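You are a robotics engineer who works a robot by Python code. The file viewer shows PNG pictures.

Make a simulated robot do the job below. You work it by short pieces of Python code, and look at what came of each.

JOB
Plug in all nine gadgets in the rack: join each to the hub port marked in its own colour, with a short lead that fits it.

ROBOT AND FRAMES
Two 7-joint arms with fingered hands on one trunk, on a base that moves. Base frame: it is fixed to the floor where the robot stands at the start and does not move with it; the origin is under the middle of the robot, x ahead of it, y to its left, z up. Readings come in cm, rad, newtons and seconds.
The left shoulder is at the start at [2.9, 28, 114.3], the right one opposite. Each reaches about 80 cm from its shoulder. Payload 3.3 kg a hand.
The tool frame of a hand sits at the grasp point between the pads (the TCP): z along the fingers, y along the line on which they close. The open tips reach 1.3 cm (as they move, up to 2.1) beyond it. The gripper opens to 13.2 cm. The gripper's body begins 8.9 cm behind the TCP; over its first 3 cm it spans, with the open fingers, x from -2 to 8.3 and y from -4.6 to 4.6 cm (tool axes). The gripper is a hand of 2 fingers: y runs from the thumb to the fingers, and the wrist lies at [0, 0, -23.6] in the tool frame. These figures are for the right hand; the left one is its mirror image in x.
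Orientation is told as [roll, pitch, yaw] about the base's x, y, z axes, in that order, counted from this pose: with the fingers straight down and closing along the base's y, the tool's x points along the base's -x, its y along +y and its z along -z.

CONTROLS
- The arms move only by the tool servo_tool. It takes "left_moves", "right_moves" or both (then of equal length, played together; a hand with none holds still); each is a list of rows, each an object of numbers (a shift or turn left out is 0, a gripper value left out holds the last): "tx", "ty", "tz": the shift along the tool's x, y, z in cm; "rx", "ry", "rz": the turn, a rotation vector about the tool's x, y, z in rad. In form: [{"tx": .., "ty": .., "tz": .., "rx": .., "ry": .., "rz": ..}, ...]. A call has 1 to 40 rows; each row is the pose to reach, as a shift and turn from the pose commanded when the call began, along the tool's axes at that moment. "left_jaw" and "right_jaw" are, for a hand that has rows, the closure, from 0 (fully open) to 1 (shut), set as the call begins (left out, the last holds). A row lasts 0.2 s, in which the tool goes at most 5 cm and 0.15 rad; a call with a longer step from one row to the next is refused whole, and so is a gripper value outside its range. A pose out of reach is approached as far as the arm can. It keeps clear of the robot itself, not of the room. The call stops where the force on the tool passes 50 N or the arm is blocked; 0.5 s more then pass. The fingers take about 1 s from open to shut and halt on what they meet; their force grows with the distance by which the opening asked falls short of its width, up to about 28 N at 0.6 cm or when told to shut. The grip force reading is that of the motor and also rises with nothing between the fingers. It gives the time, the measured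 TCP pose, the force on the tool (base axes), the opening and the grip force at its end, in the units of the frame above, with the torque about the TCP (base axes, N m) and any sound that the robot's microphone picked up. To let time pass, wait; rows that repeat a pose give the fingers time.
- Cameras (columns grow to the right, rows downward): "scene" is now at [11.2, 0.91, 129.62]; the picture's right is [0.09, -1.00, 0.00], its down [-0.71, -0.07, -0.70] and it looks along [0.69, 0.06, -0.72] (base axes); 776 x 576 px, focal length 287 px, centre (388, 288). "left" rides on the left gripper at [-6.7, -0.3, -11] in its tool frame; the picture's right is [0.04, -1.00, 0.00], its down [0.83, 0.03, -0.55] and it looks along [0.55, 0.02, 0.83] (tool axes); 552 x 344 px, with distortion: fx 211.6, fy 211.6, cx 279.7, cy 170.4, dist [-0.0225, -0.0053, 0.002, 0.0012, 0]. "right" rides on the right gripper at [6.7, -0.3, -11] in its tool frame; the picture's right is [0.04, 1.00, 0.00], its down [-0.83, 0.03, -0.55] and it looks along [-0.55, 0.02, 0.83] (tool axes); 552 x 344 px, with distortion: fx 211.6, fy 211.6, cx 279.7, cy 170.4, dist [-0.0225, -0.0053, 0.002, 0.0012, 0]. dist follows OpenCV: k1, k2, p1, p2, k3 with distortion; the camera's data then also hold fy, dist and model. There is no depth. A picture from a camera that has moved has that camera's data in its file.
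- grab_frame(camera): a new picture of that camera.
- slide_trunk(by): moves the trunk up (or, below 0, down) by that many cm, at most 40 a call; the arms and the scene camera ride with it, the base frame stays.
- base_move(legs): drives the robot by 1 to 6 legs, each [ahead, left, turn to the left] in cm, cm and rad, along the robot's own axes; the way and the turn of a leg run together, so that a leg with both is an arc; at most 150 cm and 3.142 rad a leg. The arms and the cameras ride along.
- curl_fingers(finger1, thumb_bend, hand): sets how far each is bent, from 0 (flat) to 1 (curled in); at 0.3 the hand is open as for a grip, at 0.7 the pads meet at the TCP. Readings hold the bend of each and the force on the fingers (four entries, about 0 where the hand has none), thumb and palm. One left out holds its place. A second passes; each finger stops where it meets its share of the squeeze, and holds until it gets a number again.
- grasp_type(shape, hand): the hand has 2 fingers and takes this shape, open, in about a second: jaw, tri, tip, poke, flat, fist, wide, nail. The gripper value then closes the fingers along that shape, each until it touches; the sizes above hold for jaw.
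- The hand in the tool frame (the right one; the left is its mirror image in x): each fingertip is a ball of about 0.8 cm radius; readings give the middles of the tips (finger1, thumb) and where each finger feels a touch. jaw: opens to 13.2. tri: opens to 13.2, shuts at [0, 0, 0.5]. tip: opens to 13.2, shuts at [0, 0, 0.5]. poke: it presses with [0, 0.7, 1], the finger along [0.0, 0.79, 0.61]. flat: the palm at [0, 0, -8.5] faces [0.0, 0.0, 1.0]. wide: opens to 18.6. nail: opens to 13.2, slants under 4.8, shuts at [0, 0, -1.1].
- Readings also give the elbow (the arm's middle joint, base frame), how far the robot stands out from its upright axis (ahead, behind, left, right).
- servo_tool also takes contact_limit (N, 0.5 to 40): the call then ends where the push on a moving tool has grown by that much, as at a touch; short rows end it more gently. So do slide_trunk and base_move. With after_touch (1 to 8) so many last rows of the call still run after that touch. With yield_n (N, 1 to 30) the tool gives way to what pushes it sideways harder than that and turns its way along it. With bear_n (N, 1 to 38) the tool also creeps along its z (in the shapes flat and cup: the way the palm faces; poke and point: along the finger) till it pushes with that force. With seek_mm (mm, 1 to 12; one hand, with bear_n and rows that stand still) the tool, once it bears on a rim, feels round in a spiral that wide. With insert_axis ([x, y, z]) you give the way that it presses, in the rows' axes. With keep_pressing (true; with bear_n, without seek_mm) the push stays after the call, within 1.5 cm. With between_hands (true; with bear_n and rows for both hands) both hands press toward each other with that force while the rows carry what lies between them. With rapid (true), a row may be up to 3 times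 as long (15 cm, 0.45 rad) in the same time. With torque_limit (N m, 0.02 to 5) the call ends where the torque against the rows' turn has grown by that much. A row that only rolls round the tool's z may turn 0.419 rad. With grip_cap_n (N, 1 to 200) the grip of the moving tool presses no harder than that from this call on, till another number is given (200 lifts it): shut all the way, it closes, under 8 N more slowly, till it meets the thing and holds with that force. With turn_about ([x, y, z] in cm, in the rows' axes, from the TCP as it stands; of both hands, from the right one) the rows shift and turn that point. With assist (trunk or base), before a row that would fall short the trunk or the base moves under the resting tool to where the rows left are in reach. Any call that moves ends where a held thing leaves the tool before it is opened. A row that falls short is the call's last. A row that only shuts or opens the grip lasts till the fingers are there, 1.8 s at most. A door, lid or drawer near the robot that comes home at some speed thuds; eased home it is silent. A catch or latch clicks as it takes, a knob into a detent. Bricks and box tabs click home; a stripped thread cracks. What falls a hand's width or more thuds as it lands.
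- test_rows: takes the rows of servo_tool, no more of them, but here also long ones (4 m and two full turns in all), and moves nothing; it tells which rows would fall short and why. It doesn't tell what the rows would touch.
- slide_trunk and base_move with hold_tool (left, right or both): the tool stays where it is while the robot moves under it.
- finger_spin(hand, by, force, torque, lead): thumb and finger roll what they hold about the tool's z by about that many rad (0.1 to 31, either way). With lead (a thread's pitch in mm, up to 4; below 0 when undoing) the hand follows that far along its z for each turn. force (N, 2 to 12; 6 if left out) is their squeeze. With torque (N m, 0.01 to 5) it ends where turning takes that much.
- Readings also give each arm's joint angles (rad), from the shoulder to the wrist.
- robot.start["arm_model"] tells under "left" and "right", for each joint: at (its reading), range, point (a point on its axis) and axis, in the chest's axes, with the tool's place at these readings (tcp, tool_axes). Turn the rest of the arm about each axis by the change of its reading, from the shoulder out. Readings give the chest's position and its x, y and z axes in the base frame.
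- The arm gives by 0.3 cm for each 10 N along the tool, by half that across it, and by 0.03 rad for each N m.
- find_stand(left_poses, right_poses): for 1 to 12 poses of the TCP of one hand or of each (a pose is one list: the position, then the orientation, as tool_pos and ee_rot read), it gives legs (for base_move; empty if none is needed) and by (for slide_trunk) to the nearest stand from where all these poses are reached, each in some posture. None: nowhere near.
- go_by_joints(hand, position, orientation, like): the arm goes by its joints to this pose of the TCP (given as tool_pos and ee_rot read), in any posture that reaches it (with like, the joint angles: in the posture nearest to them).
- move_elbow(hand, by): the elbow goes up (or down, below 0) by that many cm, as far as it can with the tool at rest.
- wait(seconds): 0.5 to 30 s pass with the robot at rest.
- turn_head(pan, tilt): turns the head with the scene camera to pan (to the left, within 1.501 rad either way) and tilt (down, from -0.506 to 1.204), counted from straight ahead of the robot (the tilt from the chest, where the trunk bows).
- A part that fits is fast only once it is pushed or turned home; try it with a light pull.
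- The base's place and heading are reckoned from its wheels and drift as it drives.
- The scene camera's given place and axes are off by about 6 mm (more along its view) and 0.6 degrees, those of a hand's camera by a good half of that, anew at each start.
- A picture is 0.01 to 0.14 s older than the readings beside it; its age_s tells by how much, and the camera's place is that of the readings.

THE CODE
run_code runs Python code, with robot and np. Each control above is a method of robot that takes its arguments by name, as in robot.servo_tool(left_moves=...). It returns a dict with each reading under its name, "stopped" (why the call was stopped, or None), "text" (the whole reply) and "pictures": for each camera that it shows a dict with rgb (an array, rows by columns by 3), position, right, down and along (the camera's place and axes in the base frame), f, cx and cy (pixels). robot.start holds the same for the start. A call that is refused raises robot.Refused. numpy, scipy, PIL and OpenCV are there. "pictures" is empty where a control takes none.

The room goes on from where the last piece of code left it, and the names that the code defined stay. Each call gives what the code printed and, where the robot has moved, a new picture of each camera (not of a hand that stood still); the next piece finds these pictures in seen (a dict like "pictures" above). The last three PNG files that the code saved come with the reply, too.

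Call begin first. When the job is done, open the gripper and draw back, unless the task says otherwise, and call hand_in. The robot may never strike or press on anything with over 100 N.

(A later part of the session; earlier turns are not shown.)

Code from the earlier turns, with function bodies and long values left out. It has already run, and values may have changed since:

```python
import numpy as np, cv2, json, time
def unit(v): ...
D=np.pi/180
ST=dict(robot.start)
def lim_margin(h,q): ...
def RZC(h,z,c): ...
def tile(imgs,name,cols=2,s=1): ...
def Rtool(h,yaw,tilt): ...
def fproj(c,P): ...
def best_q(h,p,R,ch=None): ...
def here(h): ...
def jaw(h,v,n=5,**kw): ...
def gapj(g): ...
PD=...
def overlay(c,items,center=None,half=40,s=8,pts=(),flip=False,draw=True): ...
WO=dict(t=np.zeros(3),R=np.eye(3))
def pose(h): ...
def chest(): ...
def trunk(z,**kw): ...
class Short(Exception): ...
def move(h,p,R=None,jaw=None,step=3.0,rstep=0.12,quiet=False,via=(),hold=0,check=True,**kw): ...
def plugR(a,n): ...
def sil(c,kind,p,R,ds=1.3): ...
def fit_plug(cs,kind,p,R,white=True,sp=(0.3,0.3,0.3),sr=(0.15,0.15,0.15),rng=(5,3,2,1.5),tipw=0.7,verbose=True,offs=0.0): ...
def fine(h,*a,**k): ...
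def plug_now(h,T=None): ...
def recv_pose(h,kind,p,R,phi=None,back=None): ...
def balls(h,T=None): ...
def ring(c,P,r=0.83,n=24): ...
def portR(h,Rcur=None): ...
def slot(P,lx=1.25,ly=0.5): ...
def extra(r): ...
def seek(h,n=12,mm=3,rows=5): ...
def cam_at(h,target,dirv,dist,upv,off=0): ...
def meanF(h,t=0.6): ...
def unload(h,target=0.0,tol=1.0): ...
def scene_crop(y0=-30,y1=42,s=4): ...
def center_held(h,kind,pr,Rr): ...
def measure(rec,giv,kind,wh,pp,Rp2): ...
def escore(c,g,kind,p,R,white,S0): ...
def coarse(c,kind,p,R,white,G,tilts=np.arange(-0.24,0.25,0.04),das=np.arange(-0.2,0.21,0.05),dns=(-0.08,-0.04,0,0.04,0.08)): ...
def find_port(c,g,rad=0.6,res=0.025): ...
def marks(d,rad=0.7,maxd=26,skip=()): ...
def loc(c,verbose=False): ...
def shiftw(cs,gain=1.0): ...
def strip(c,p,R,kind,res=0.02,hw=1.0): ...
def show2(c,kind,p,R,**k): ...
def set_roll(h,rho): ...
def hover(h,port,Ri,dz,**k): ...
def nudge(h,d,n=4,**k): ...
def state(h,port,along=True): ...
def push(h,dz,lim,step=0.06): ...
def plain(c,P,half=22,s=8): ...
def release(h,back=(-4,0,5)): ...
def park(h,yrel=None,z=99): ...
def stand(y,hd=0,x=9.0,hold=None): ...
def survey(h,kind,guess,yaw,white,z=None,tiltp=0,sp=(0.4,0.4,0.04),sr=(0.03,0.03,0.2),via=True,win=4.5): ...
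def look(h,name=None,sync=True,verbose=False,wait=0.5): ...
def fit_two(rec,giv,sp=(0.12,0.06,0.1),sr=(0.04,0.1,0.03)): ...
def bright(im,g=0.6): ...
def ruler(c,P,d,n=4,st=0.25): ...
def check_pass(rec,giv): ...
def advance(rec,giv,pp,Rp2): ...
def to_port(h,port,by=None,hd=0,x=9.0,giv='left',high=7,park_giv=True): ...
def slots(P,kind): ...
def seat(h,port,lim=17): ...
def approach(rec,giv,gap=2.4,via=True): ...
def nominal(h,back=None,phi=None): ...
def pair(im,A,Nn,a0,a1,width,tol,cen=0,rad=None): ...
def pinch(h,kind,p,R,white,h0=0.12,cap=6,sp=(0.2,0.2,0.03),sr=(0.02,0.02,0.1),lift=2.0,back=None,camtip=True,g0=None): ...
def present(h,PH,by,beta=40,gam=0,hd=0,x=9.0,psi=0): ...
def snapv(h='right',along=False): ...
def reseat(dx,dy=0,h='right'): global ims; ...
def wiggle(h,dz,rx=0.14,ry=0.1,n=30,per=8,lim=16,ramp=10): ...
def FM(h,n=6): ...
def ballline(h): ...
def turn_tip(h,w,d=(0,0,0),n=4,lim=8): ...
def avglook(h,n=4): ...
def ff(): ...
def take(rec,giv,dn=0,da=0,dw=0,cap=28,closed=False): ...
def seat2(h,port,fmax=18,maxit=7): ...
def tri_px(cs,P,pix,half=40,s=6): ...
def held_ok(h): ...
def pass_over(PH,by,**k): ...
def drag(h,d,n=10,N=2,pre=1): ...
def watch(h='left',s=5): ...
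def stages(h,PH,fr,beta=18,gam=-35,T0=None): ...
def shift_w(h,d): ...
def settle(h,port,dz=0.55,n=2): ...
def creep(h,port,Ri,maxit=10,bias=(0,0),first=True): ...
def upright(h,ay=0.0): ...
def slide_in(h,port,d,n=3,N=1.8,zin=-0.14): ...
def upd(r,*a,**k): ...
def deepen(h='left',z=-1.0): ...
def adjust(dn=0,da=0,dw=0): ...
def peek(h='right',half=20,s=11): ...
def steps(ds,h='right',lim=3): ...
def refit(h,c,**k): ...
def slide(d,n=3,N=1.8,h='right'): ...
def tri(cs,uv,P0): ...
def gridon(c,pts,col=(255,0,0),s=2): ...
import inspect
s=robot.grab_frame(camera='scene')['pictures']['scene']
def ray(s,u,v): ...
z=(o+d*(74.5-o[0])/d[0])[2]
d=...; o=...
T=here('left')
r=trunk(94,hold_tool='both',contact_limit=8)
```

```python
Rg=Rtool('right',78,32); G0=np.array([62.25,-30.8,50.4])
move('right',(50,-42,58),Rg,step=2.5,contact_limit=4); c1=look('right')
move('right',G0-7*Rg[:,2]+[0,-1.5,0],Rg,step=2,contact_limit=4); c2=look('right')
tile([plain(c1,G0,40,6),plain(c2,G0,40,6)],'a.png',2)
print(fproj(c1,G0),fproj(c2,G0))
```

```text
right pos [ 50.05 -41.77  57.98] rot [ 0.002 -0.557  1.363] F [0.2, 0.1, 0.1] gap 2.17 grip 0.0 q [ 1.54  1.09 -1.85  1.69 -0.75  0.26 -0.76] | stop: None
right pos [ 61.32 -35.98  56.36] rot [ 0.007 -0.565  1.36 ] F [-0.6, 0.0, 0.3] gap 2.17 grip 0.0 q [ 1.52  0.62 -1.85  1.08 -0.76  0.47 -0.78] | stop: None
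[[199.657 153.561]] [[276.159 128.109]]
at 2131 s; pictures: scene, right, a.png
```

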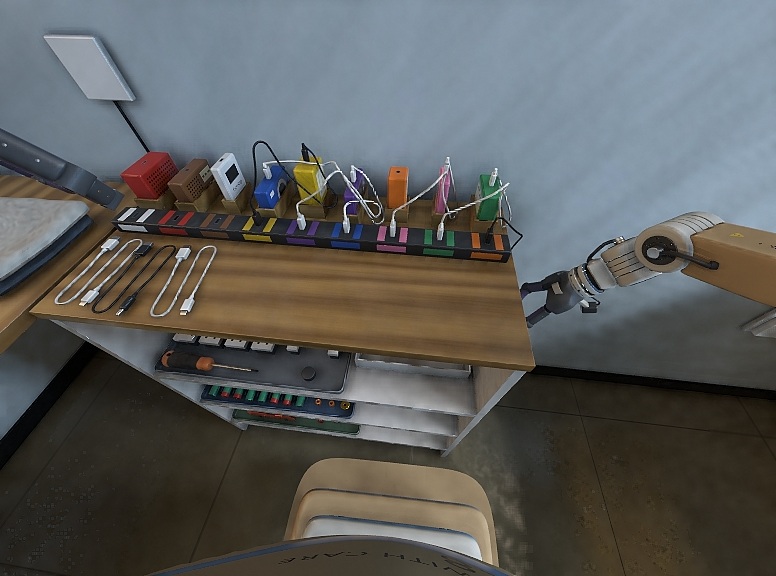

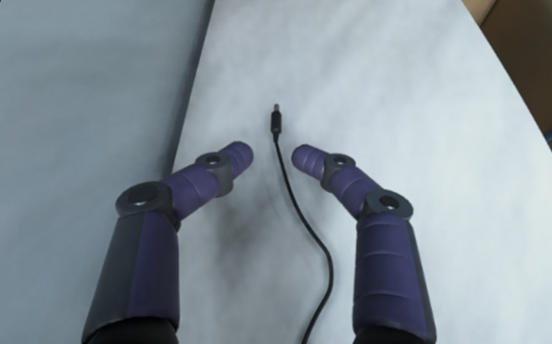

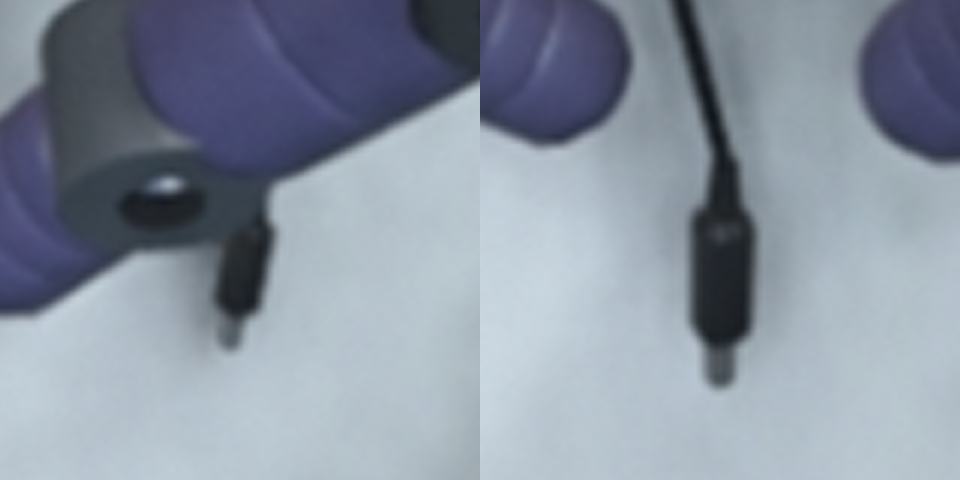

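```python
P2=G0-7*Rg[:,2]+[0,-1.5,0]
move('right',P2+[-6.5,0,-3.5],Rtool('right',55,32),step=2,contact_limit=4,quiet=True); c3=look('right')
move('right',P2+[0,-3,-6],Rtool('right',78,50),step=2,contact_limit=4,quiet=True); c4=look('right')
cs=[c2,c3,c4]
p0=np.array([62.25,-30.9,48.9]); R0b=plugR((0,0,-1),(1,0,0))
pb,Rb_=fit_plug(cs,'B',p0,R0b,False,sp=(1,1,1),sr=(0.01,0.3,0.3),rng=(8,5,3,2,1.5),offs=0.05)
tile([bright(show2(c,'B',pb,Rb_,s=7,half=28),0.7) for c in cs],'a.png',3)
```

```text
fit B p [ 62.232 -31.195  48.921] a [ 0.01  0.01 -1.  ] n [1.   0.   0.01] d [-0.021 -0.295 -0.018 -0.    -0.01   0.01 ] pts [62, 22, 64] rms 0.28 offs [-0.025  0.023 -0.004 -0.065  0.003 -0.003]
at 2144 s; pictures: scene, right, a.png
```

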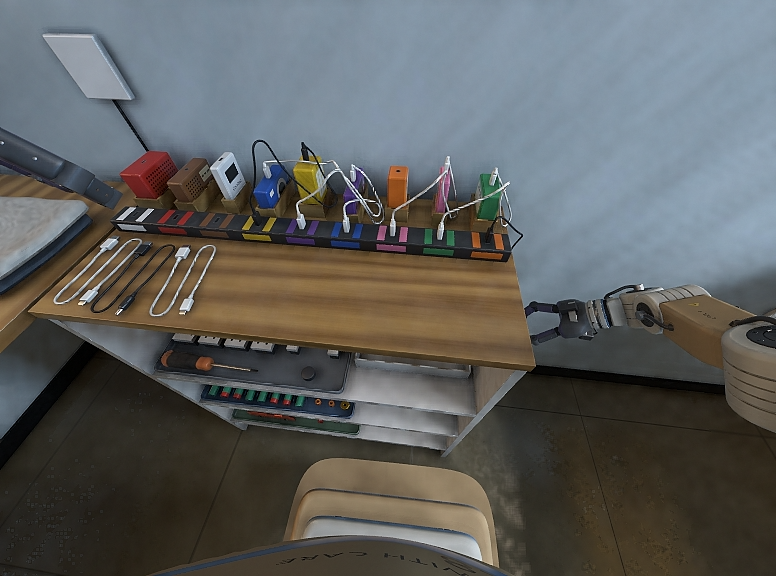

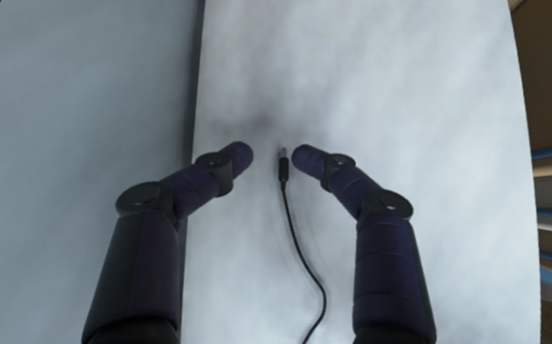

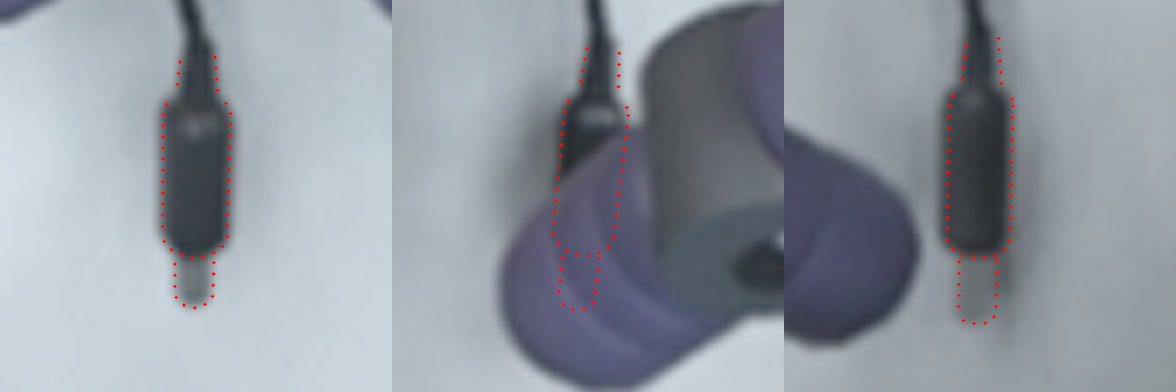

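```python
Rg=Rtool('right',78,30)
move('right',P2+[-6.5,1.5,1.0],Rtool('right',65,30),step=2,contact_limit=4,quiet=True); c5=look('right')
move('right',P2+[1.5,1.5,-2.0],Rtool('right',88,30),step=2,contact_limit=4,quiet=True); c6=look('right')
cs=[c6,c2,c5,c4]
pb,Rb_=fit_plug(cs,'B',pb,Rb_,False,sp=(1,1,1),sr=(0.01,0.3,0.3),rng=(5,3,2,1.5),offs=0.05)
ims=[bright(show2(c,'B',pb,Rb_,s=7,half=28),0.7) for c in cs]
Gb=pb-1.6*Rb_[:,0]
move('right',Gb-0.5*Rg[:,2]-2.0*Rg[:,2],Rg,step=1,contact_limit=3,quiet=True); c7=look('right')
pb2,Rb2=fit_plug([c7]+cs,'B',pb,Rb_,False,sp=(1,1,1),sr=(0.01,0.3,0.3),rng=(5,3,2,1.5),offs=0.06)
ims.append(bright(show2(c7,'B',pb2,Rb2,s=7,half=28),0.7))
tile(ims,'a.png',3)
```

```text
fit B p [ 62.154 -31.216  48.96 ] a [ 0.006  0.006 -1.   ] n [1.    0.001 0.006] d [-0.04  -0.02  -0.078 -0.001  0.004 -0.004] pts [70, 62, 57, 65] rms 0.27 offs [ 0.066 -0.024  0.002 -0.034  0.006 -0.022 -0.004 -0.011 -0.023]
fit B p [ 62.192 -31.279  49.009] a [ 0.008  0.01  -1.   ] n [1.    0.003 0.008] d [-0.049 -0.062  0.038 -0.002 -0.002  0.005] pts [83, 70, 61, 58, 66] rms 0.3 offs [-0.032  0.006  0.017  0.018 -0.023 -0.006 -0.094  0.046 -0.035 -0.047 -0.01  -0.055]
at 2162 s; pictures: scene, right, a.png
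```

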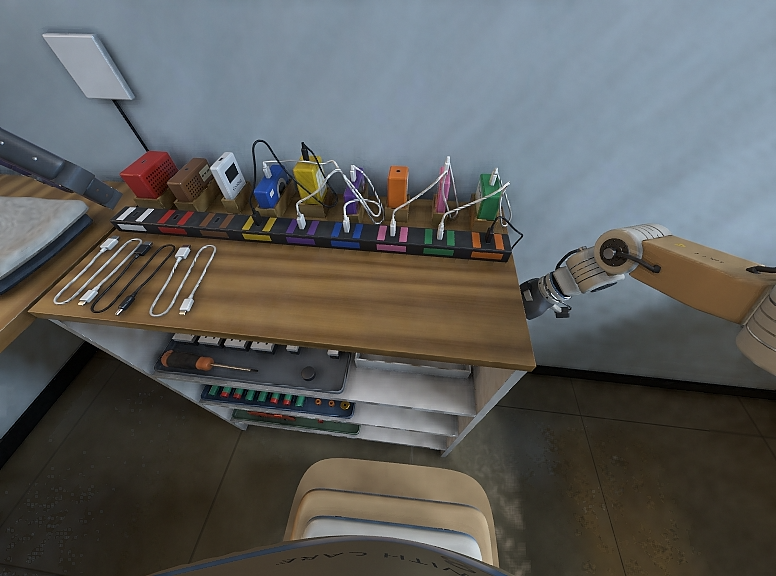

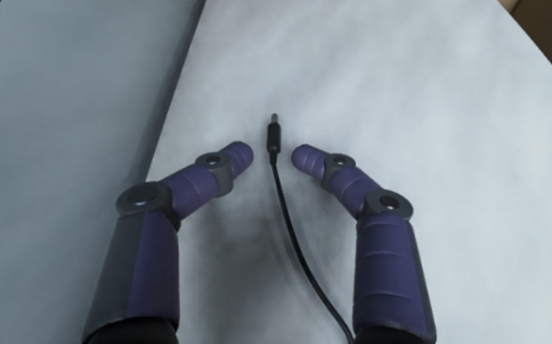

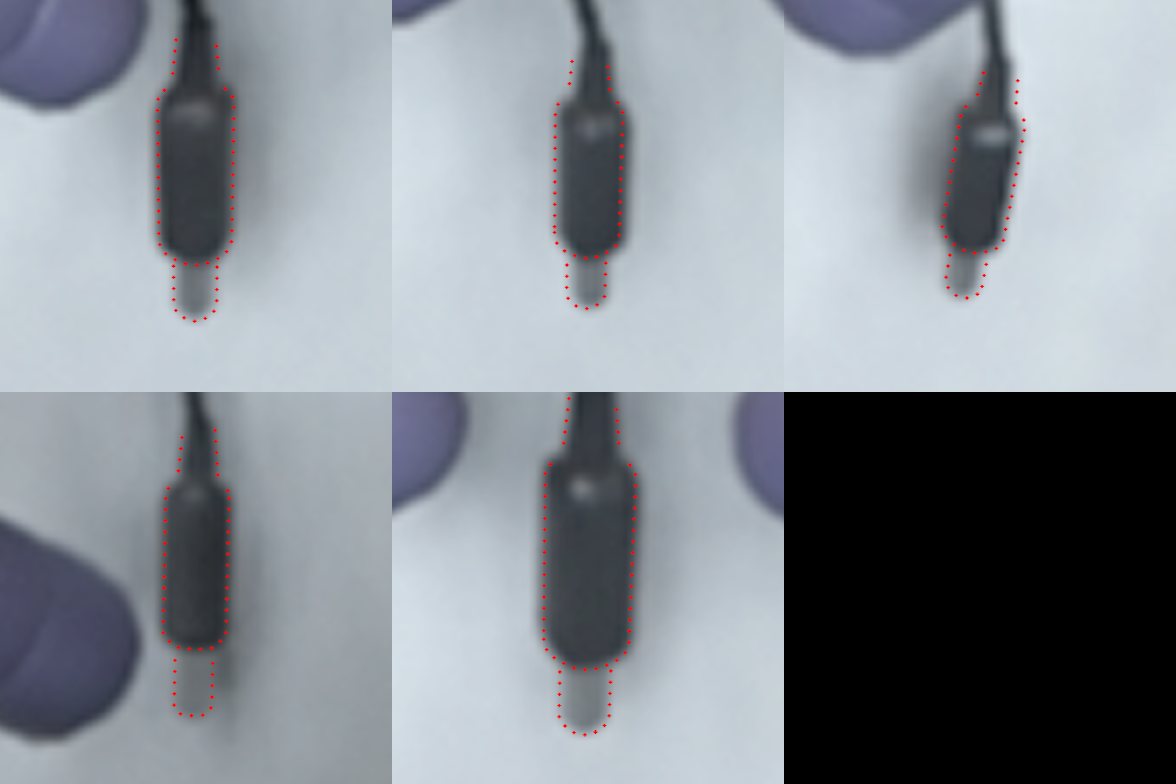

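```python
pb,Rb_=pb2,Rb2
Gb=pb-1.6*Rb_[:,0]
fine('right',Gb-0.5*Rg[:,2],Rg,step=0.5,contact_limit=2,quiet=True); c8=avglook('right',2)
pb2,Rb2=fit_plug([c8,c7]+cs,'B',pb,Rb_,False,sp=(1,1,1),sr=(0.01,0.3,0.3),rng=(3,2,1.5),offs=0.06)
T=c8['T']; G=T[0]+0.5*T[1][:,2]; print('ball mid - axis pt',G-(pb2-1.6*Rb2[:,0]), 'in tool',T[1].T@(G-(pb2-1.6*Rb2[:,0])))
ff()
tile([bright(overlay(c8,[('B',pb2,Rb2)],center=G,half=36,s=7,flip=True,draw=False,pts=ruler(c8,G,T[1][:,1]))),bright(show2(c8,'B',pb2,Rb2,s=7,half=36),0.7)],'a.png',2)
```

```text
fit B p [ 62.123 -31.325  49.086] a [ 0.008  0.024 -1.   ] n [1.    0.006 0.008] d [-0.078 -0.045 -0.069 -0.003 -0.     0.014] pts [97, 84, 70, 61, 56, 65] rms 0.29 offs [ 0.046 -0.045  0.012  0.038 -0.009 -0.007  0.069 -0.041 -0.016 -0.09   0.037 -0.039  0.007 -0.025 -0.106]
ball mid - axis pt [ 0.002  0.228 -0.087] in tool [-0.15   0.045  0.187]
right 2.17 [0.0, 0.0, 0.1, 0.0, 0.0, 0.0] None [[-0.01, 1.82, 0.55], [0.01, -1.96, 0.49]]
left 3.13 [0.0, 0.1, 0.1, 0.0, 0.0, 0.0] None [[-0.02, 2.37, -1.07], [0.03, -2.47, -1.18]]
at 2167 s; pictures: scene, right, a.png
```

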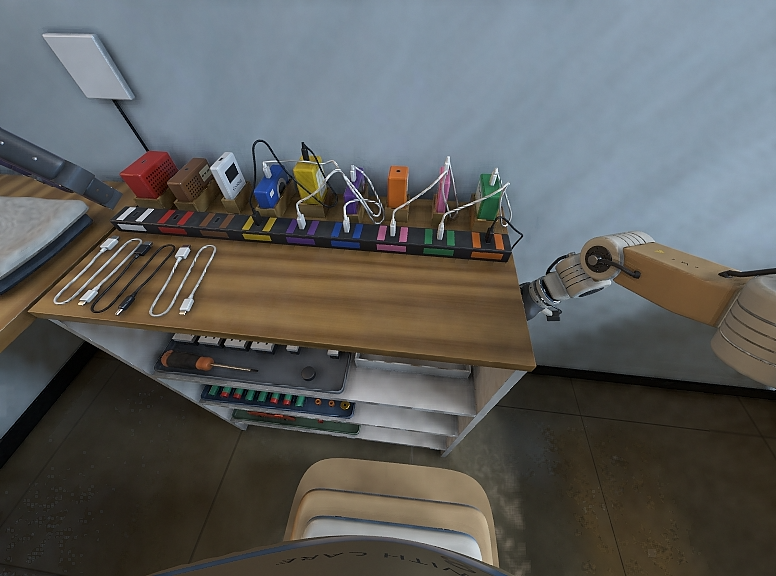

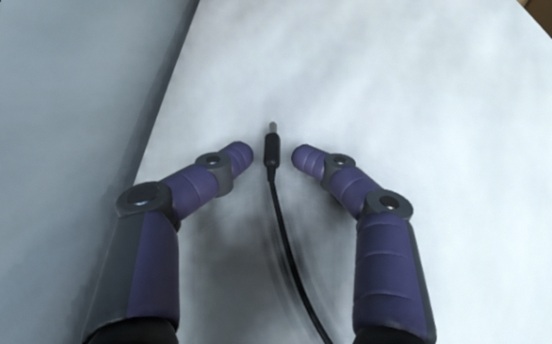

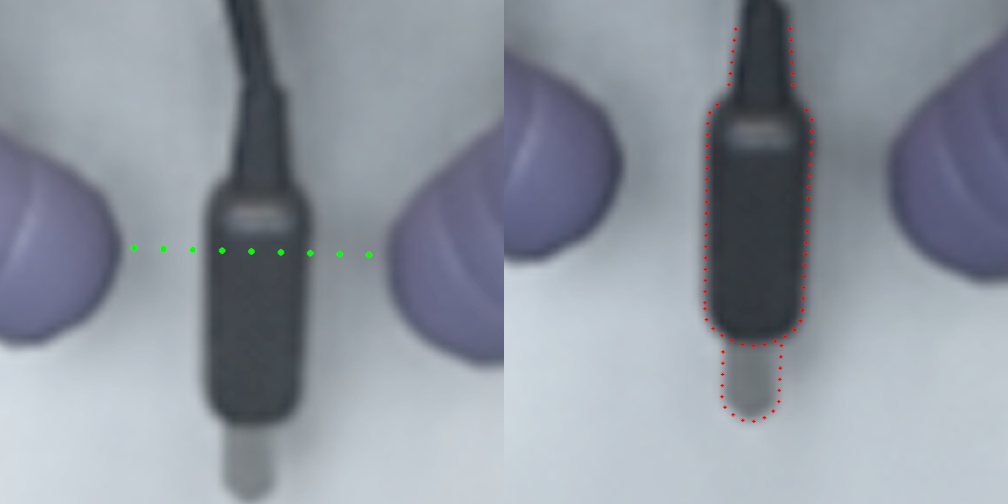

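```python
T=here('right'); nudge('right',np.array([-0.02,-0.14,0.03]))
jaw('right',1.0,n=7,grip_cap_n=6,quiet=True); ff()
c9=look('right'); T=c9['T']; G=T[0]+0.5*T[1][:,2]
tile([bright(overlay(c9,[('B',pb2,Rb2)],center=G,half=40,s=7,flip=True,draw=False,pts=ruler(c9,G,T[1][:,1])))],'a.png',1)
```

```text
right 0.0 [0.0, 0.0, 0.1, 0.1, 0.0, 0.0] None [[-0.04, 0.49, 0.35], [0.04, -0.47, 0.43]]
left 3.13 [0.0, 0.0, 0.0, 0.1, 0.0, 0.0] None [[-0.02, 2.37, -1.07], [0.03, -2.47, -1.18]]
at 2175 s; pictures: scene, right, a.png
```

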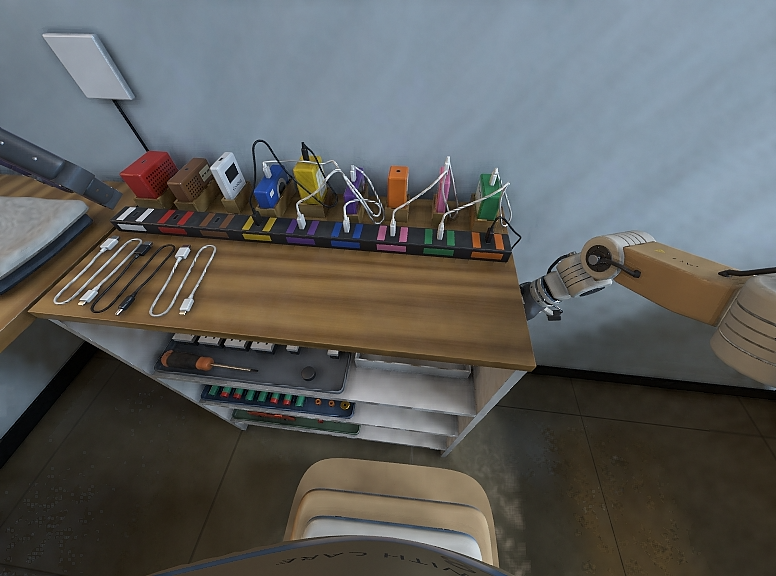

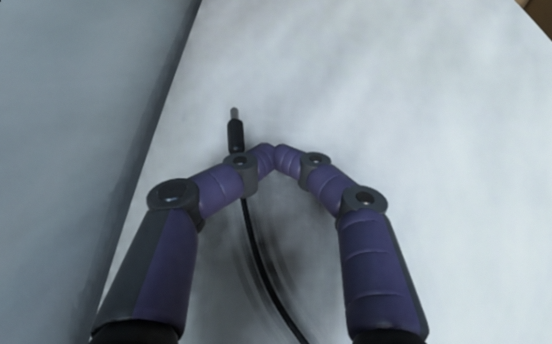

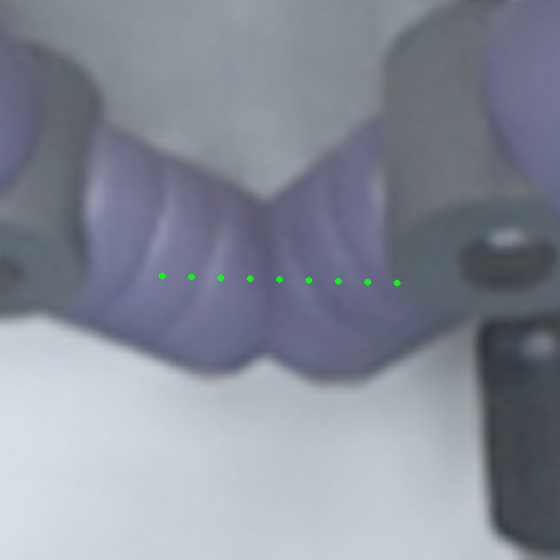

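```python
T=here('right'); move('right',T[0]+[-0.4,-2.5,0.5],None,step=0.6,contact_limit=2,quiet=True)
jaw('right',gapj(2.2),n=4,quiet=True); upd(robot.wait(seconds=3))
d1=look('right'); d2=look('right',wait=0.7)
tile([bright(plain(c,pb,45,6),0.7) for c in (d1,d2)],'a.png',2)
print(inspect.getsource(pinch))
```

```text
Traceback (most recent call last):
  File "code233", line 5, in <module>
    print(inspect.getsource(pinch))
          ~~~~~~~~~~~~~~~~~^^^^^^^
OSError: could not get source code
at 2185 s; pictures: scene, right, a.png
```

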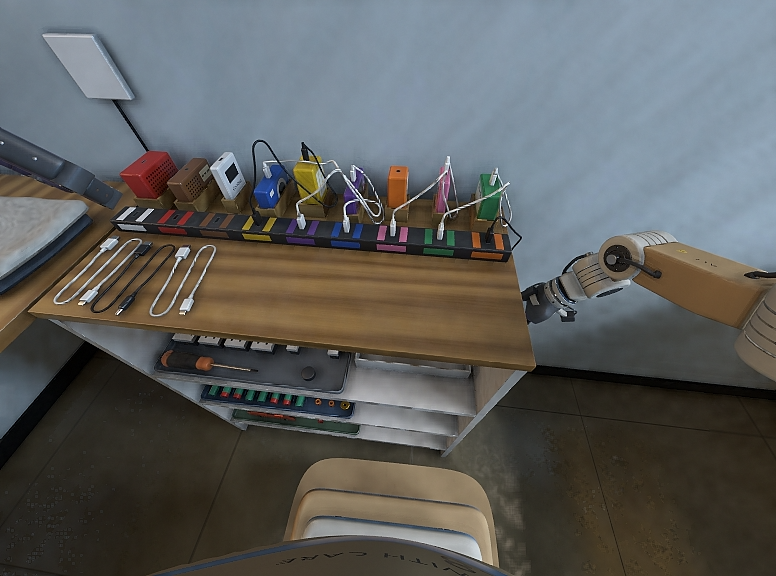

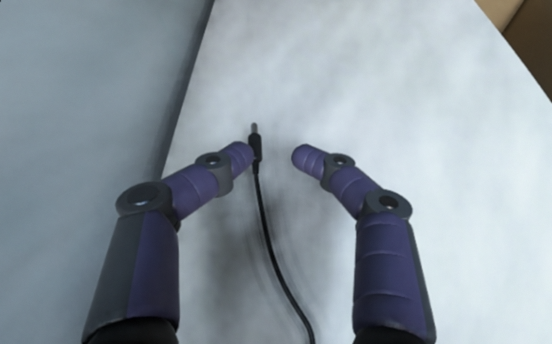

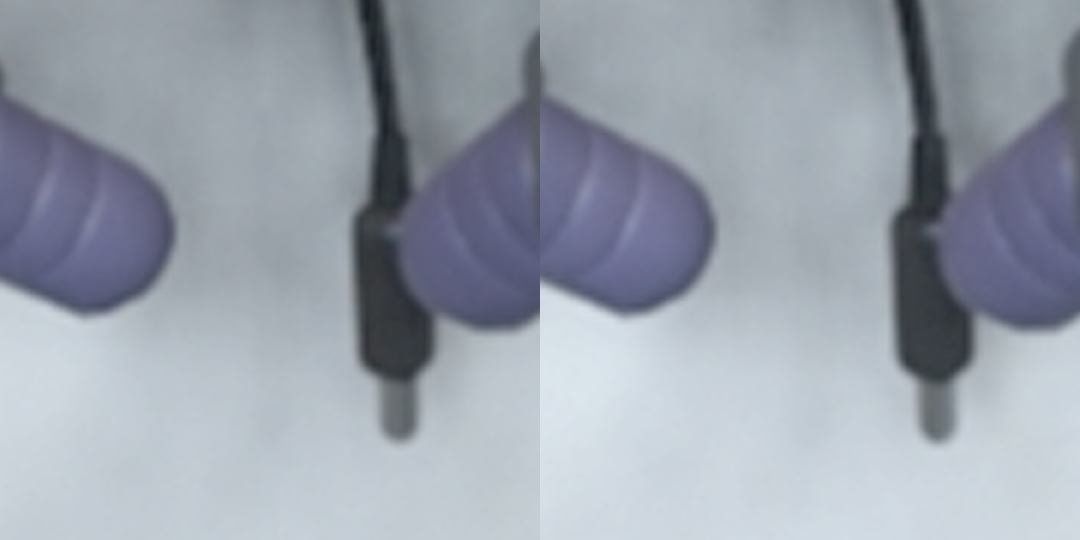

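```python
pb,Rb_=fit_plug([d2],'B',pb+[1.3,0,0],Rb_,False,sp=(1,0.3,1),sr=(0.01,0.3,0.1),rng=(8,5,3,2,1.5))
Gb=pb-1.6*Rb_[:,0]; cs=[]
for yw in (78,50,35,95):
    R=Rtool('right',yw,32); d=np.array([np.cos(yw*D),np.sin(yw*D),0])
    P=Gb-0.5*R[:,2]-2.2*d+[0,0,2.0]
    print(yw,P,P-23.6*R[:,2])
    try: move('right',P,R,step=1.5,contact_limit=3,quiet=True)
    except Short as e: print('short',yw); continue
    cs.append(avglook('right',2))
pb,Rb_=fit_plug(cs,'B',pb,Rb_,False,sp=(1,1,1),sr=(0.01,0.3,0.3),rng=(5,3,2,1.5),offs=0.05)
tile([bright(show2(c,'B',pb,Rb_,s=7,half=28),0.7) for c in cs],'a.png',4)
```

```text
fit B p [ 63.8   -31.031  47.965] a [ 0.067  0.084 -0.994] n [ 0.998 -0.     0.067] d [ 1.049  0.235  0.3    0.    -0.06   0.074] pts [38] rms 0.38 offs 
78 [ 63.18  -33.577  51.98 ] [ 60.58  -45.81   71.994]
50 [ 62.108 -33.054  51.98 ] [ 54.069 -42.634  71.994]
35 [ 61.673 -32.58   51.98 ] [ 51.429 -39.753  71.994]
right pos [ 61.7  -32.67  51.89] rot [ 0.001 -0.553  0.656] F [0.8, -1.2, -0.6] gap 2.03 grip 0.0 q [ 1.07  0.66 -1.27  1.43 -0.76 -0.39 -0.28] | stop: stopped in row 3 (right hand): the force on the tool changed by as much as was asked; the commanded pose now lies on the row's line, as far along as the tool got
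95 [ 63.907 -33.621  51.98 ] [ 64.997 -46.08   71.994]
fit B p [ 63.656 -31.35   48.002] a [ 0.077  0.186 -0.98 ] n [ 0.997 -0.001  0.078] d [-0.073 -0.314 -0.141 -0.001 -0.011  0.103] pts [43, 18, 19, 53] rms 0.37 offs [ 0.02  -0.006  0.015 -0.015  0.04   0.023 -0.033 -0.026 -0.028]
at 2203 s; pictures: scene, right, a.png
```

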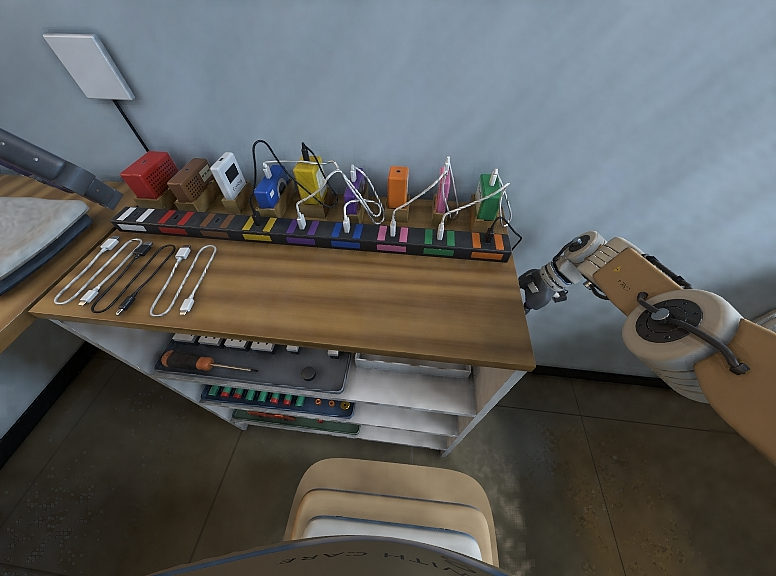

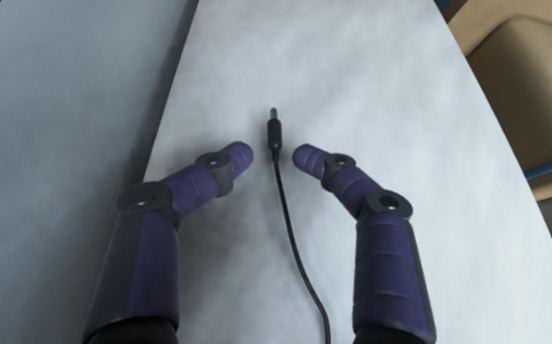

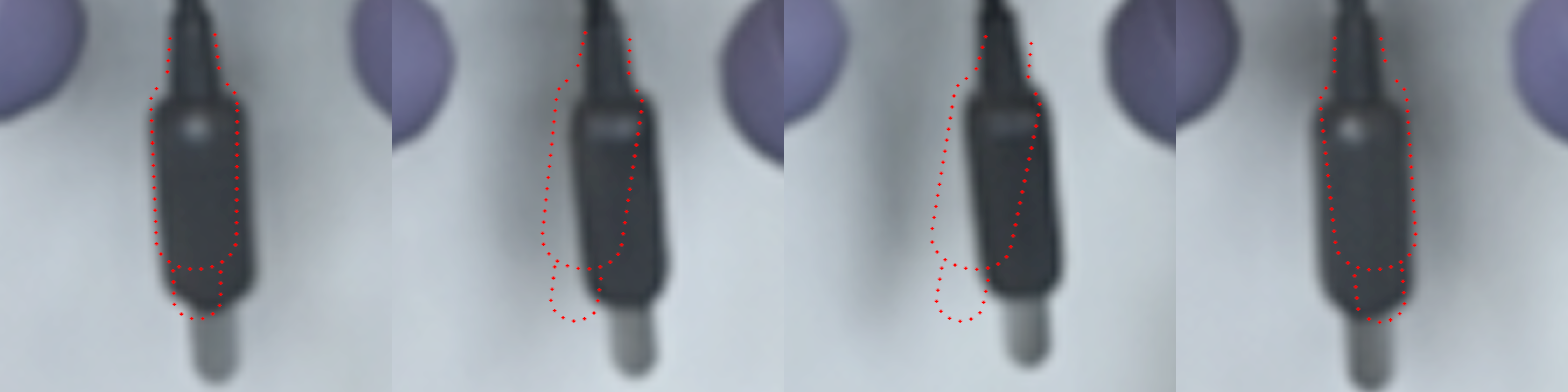

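```python
def crop2px(c,center,uv,half,s,flip=True):
    u0=fproj(c,center)[0]; uv=np.array(uv,float)
    if flip: uv=2*half*s-1-uv
    return u0+(uv-half*s)/s
# show() centre?
```

```text
at 2203 s; pictures: none, as the robot has not moved
```

```python
cen=pb-0.8*Rb_[:,0]
tipuv=[crop2px(c,cen,u,28,7) for c,u in zip(cs,[(215,372),(634-392,366),(1030-784,355),(1370-1176,380)])]
reuv=[crop2px(c,cen,u,28,7) for c,u in zip(cs,[(197,112),(612-392,110),(1003-784,105),(1360-1176,112)])]
Pt,e1=tri(cs,tipuv,pb); Pr,e2=tri(cs,reuv,pb); print(Pt,e1,Pr,e2,np.linalg.norm(Pt-Pr))
a=unit(Pt-Pr); pb,Rb_=fit_plug(cs,'B',Pt-0.9*a,plugR(a,(1,0,0)),False,sp=(1,1,1),sr=(0.01,0.3,0.3),rng=(4,3,2,1.5),offs=0.04)
tile([bright(show2(c,'B',pb,Rb_,s=7,half=28),0.7) for c in cs],'a.png',4)
```

```text
[ 63.694 -32.224  47.008] 0.43339663641302195 [ 63.5   -31.872  50.014] 0.6109554341362582 3.0330374074680337
fit B p [ 63.631 -32.185  47.982] a [ 0.074 -0.109 -0.991] n [0.997 0.01  0.074] d [-0.074 -0.075 -0.    -0.001 -0.011  0.007] pts [86, 84, 82, 87] rms 0.38 offs [-0.025 -0.018 -0.035 -0.056  0.047 -0.01  -0.005 -0.039 -0.029]
at 2203 s; pictures: a.png
```

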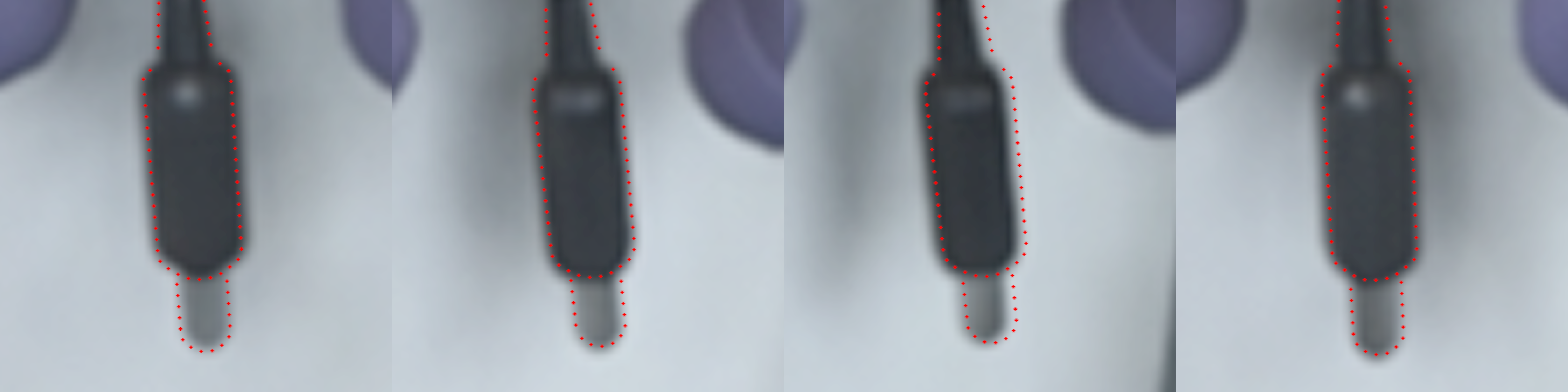

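```python
def Rgrip(yw,a,phi=30*D):
    d=np.array([np.cos(yw*D),np.sin(yw*D),0]); d=unit(d-a*(a@d)); return RZC('right',np.cos(phi)*a+np.sin(phi)*d,-d)
Gb=pb-1.55*Rb_[:,0]; cs=[]
for yw in (95,55,78):
    R=Rgrip(yw,Rb_[:,0]); P=Gb-0.5*R[:,2]
    fine('right',P,R,step=0.6,rstep=0.08,contact_limit=2,quiet=True)
    c=look('right'); T=c['T']
    if np.linalg.norm(T[0]-P)>0.08: fine('right',P,R,step=0.3,quiet=True,contact_limit=2)
    c=avglook('right',2); cs.append(c)
    p_,R_=fit_plug([c],'B',pb,Rb_,False,sp=(0.2,0.2,0.2),sr=(0.01,0.05,0.05),rng=(4,3,2,1.5),verbose=False)
    T=c['T']; print(yw,'axis pt in tool',T[1].T@(p_-1.55*R_[:,0]-T[0])-[0,0,0.5],'tool err',T[0]-P)
p_,R_=fit_plug(cs[::-1],'B',pb,Rb_,False,sp=(1,1,1),sr=(0.01,0.3,0.3),rng=(4,3,2,1.5),offs=0.03)
T=cs[-1]['T']; print('axis pt in tool',T[1].T@(p_-1.55*R_[:,0]-T[0])-[0,0,0.5])
tile([bright(overlay(c,[('B',pb,Rb_)],center=c['T'][0]+0.5*c['T'][1][:,2],half=32,s=7,flip=True,draw=False,pts=ruler(c,c['T'][0]+0.5*c['T'][1][:,2],c['T'][1][:,1]))) for c in cs],'a.png',3)
```

```text
95 axis pt in tool [ 0.269 -0.092 -0.551] tool err [-0.044 -0.05  -0.11 ]
55 axis pt in tool [ 0.333  0.073 -0.318] tool err [0.084 0.087 0.114]
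78 axis pt in tool [ 0.199 -0.034 -0.45 ] tool err [-0.056 -0.103 -0.067]
fit B p [ 63.602 -32.298  48.018] a [ 0.07  -0.107 -0.992] n [0.998 0.012 0.07 ] d [-0.025 -0.116 -0.028 -0.002  0.004  0.002] pts [99, 99, 99] rms 0.47 offs [-0.055  0.075  0.044  0.073 -0.02   0.001]
axis pt in tool [-0.038 -0.045 -0.093]
at 2223 s; pictures: scene, right, a.png
```

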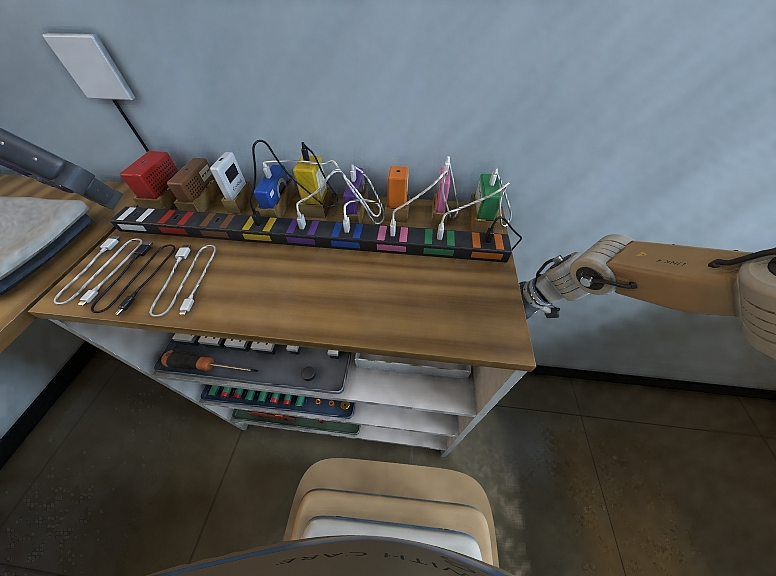

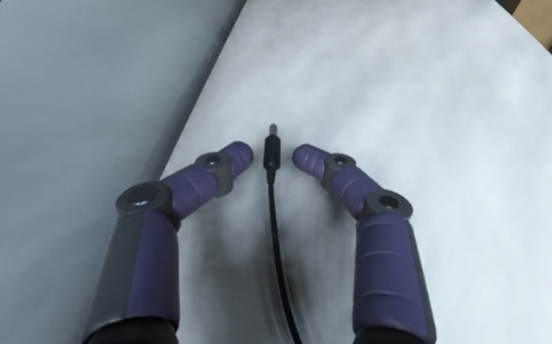

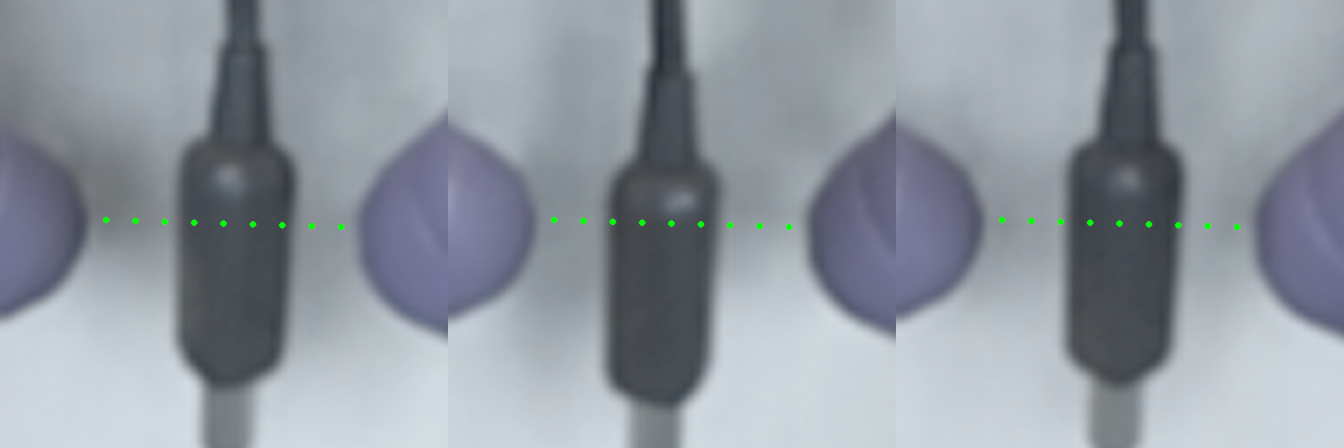

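```python
PB0=dict(PD['B']); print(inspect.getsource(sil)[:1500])
for w,L,l in [(0.86,2.25,0.93),(0.90,2.25,0.93),(0.94,2.25,0.93),(0.94,2.3,0.95),(0.98,2.3,0.95),(0.94,2.2,0.95),(0.94,2.4,0.95)]:
    PD['B'].update(W=w,T=w,L=L,l=l); print(w,L,l)
    p_,R_=fit_plug(cs[::-1],'B',pb,Rb_,False,sp=(1,1,1),sr=(0.01,0.3,0.3),rng=(4,3,2,1.5),offs=0.03)
    print('   axis pt in tool',T[1].T@(p_-1.55*R_[:,0]-T[0])-[0,0,0.5])
PD['B'].update(PB0)
```

```text
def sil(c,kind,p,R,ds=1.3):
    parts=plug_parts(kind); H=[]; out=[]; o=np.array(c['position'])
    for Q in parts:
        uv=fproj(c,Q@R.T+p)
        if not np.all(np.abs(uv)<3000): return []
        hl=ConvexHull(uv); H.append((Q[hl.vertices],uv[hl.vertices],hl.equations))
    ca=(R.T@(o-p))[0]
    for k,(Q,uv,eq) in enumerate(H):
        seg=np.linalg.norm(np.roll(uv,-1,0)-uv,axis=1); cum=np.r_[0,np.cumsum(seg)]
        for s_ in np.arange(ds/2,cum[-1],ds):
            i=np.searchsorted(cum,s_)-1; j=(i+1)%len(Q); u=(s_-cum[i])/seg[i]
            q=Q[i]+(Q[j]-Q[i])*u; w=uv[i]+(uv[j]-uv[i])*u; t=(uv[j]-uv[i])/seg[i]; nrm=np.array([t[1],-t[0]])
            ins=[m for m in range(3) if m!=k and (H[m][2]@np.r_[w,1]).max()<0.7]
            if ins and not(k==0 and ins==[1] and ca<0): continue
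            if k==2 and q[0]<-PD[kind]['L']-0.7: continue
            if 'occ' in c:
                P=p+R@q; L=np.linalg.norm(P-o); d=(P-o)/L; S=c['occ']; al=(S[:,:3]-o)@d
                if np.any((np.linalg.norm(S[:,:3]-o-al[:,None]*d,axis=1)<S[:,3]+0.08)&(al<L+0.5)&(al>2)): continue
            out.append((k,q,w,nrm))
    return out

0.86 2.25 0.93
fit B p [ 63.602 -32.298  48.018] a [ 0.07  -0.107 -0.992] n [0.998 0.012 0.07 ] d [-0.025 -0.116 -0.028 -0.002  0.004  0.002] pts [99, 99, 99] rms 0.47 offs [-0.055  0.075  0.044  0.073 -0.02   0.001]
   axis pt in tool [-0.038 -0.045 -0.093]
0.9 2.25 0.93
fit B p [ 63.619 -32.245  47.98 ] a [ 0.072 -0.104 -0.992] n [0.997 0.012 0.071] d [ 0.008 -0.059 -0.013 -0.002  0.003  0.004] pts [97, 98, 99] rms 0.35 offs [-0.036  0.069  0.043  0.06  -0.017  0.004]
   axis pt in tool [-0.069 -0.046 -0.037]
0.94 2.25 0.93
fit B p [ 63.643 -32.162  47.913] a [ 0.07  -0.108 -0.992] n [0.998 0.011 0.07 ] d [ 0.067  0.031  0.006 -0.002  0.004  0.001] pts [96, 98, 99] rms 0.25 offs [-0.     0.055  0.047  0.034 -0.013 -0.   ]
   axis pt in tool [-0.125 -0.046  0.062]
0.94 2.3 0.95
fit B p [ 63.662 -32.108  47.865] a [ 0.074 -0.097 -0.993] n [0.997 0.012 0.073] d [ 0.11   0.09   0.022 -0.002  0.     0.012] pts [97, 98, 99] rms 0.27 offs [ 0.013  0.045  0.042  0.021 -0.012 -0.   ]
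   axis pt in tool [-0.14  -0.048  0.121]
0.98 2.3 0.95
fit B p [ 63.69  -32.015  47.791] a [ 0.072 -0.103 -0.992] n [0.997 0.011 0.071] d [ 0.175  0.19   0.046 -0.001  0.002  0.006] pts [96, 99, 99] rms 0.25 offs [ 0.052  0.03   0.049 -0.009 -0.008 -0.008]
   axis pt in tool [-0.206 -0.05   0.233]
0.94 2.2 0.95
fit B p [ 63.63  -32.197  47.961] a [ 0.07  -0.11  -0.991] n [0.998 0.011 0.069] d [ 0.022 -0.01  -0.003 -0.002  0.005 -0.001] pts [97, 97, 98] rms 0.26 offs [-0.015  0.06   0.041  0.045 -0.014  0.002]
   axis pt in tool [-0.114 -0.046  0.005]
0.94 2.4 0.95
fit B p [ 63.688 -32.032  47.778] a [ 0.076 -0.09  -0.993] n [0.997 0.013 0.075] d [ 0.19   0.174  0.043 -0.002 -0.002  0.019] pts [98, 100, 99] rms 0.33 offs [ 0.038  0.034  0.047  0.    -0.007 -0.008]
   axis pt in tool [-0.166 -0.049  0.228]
at 2223 s; pictures: none, as the robot has not moved
```

```python
PD['B'].update(W=0.95,T=0.95,L=2.26,l=0.94)
pb,Rb_=fit_plug(cs[::-1],'B',pb,Rb_,False,sp=(1,1,1),sr=(0.01,0.3,0.3),rng=(4,3,2,1.5),offs=0.03)
T=here('right'); dd=T[1]@np.array([-0.866,0,0.5])
nudge('right',0.22*dd-0.045*T[1][:,1])
jaw('right',gapj(1.3),n=4,quiet=True)
c=avglook('right',2); T=c['T']; G=T[0]+0.5*T[1][:,2]
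p_,R_=fit_plug([c],'B',pb,Rb_,False,sp=(0.3,0.3,0.3),sr=(0.01,0.03,0.03),rng=(4,3,2,1.5))
print('axis pt in tool',T[1].T@(p_-1.55*R_[:,0]-G), 'by world',T[1].T@(pb-1.55*Rb_[:,0]-G)); ff()
tile([bright(overlay(c,[('B',pb,Rb_)],center=G,half=40,s=7,flip=True,draw=False,pts=ruler(c,G,T[1][:,1]))),bright(show2(c,'B',p_,R_,s=7,half=40),0.7)],'a.png',2)
```

```text
fit B p [ 63.657 -32.12   47.879] a [ 0.071 -0.106 -0.992] n [0.997 0.012 0.071] d [ 0.097  0.076  0.018 -0.002  0.003  0.003] pts [96, 98, 98] rms 0.24 offs [ 0.014  0.048  0.048  0.022 -0.01  -0.001]
fit B p [ 63.401 -32.146  47.979] a [ 0.087 -0.116 -0.989] n [0.996 0.013 0.087] d [-0.114 -0.035 -0.248  0.    -0.016 -0.011] pts [49] rms 0.27 offs 
axis pt in tool [ 0.066  0.316 -0.232] by world [ 0.055  0.054 -0.093]
right 1.37 [0.1, 0.0, 0.0, 0.0, 0.0, 0.0] None [[-0.04, 1.38, 0.53], [-0.01, -1.52, 0.52]]
left 3.13 [0.1, 0.0, 0.0, 0.0, 0.0, 0.0] None [[-0.02, 2.37, -1.07], [0.03, -2.47, -1.18]]
at 2227 s; pictures: scene, right, a.png
```

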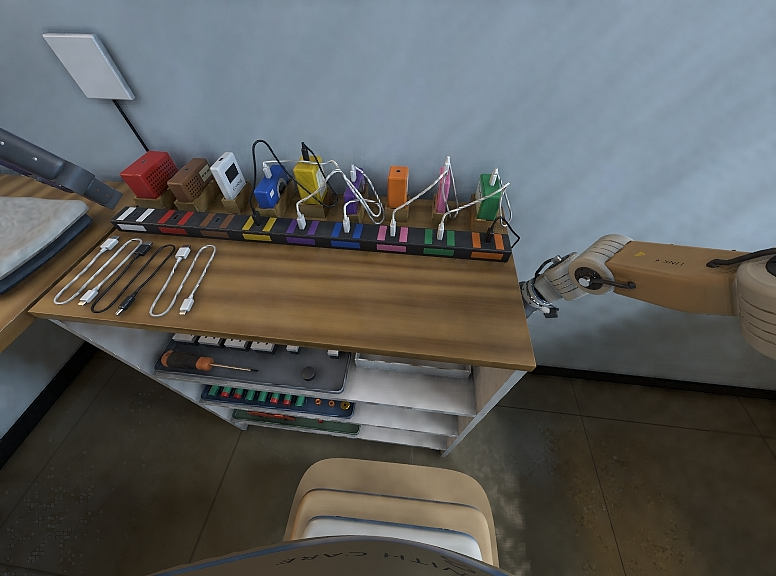

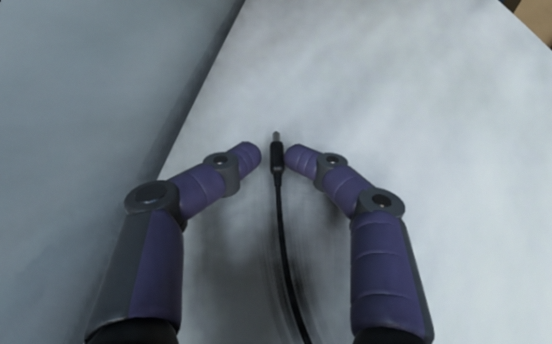

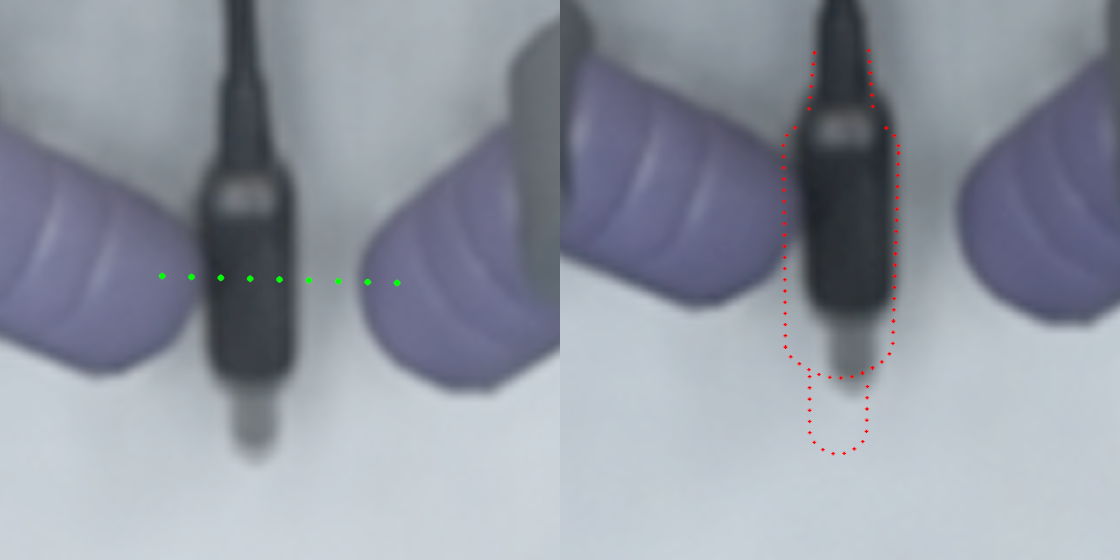

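```python
ims=[]
for i in range(6):
    c=look('right'); ims.append(bright(overlay(c,[('B',pb,Rb_)],center=G,half=36,s=5,flip=True,draw=False)))
tile(ims,'a.png',3)
```

```text
at 2236 s; pictures: scene, a.png
```

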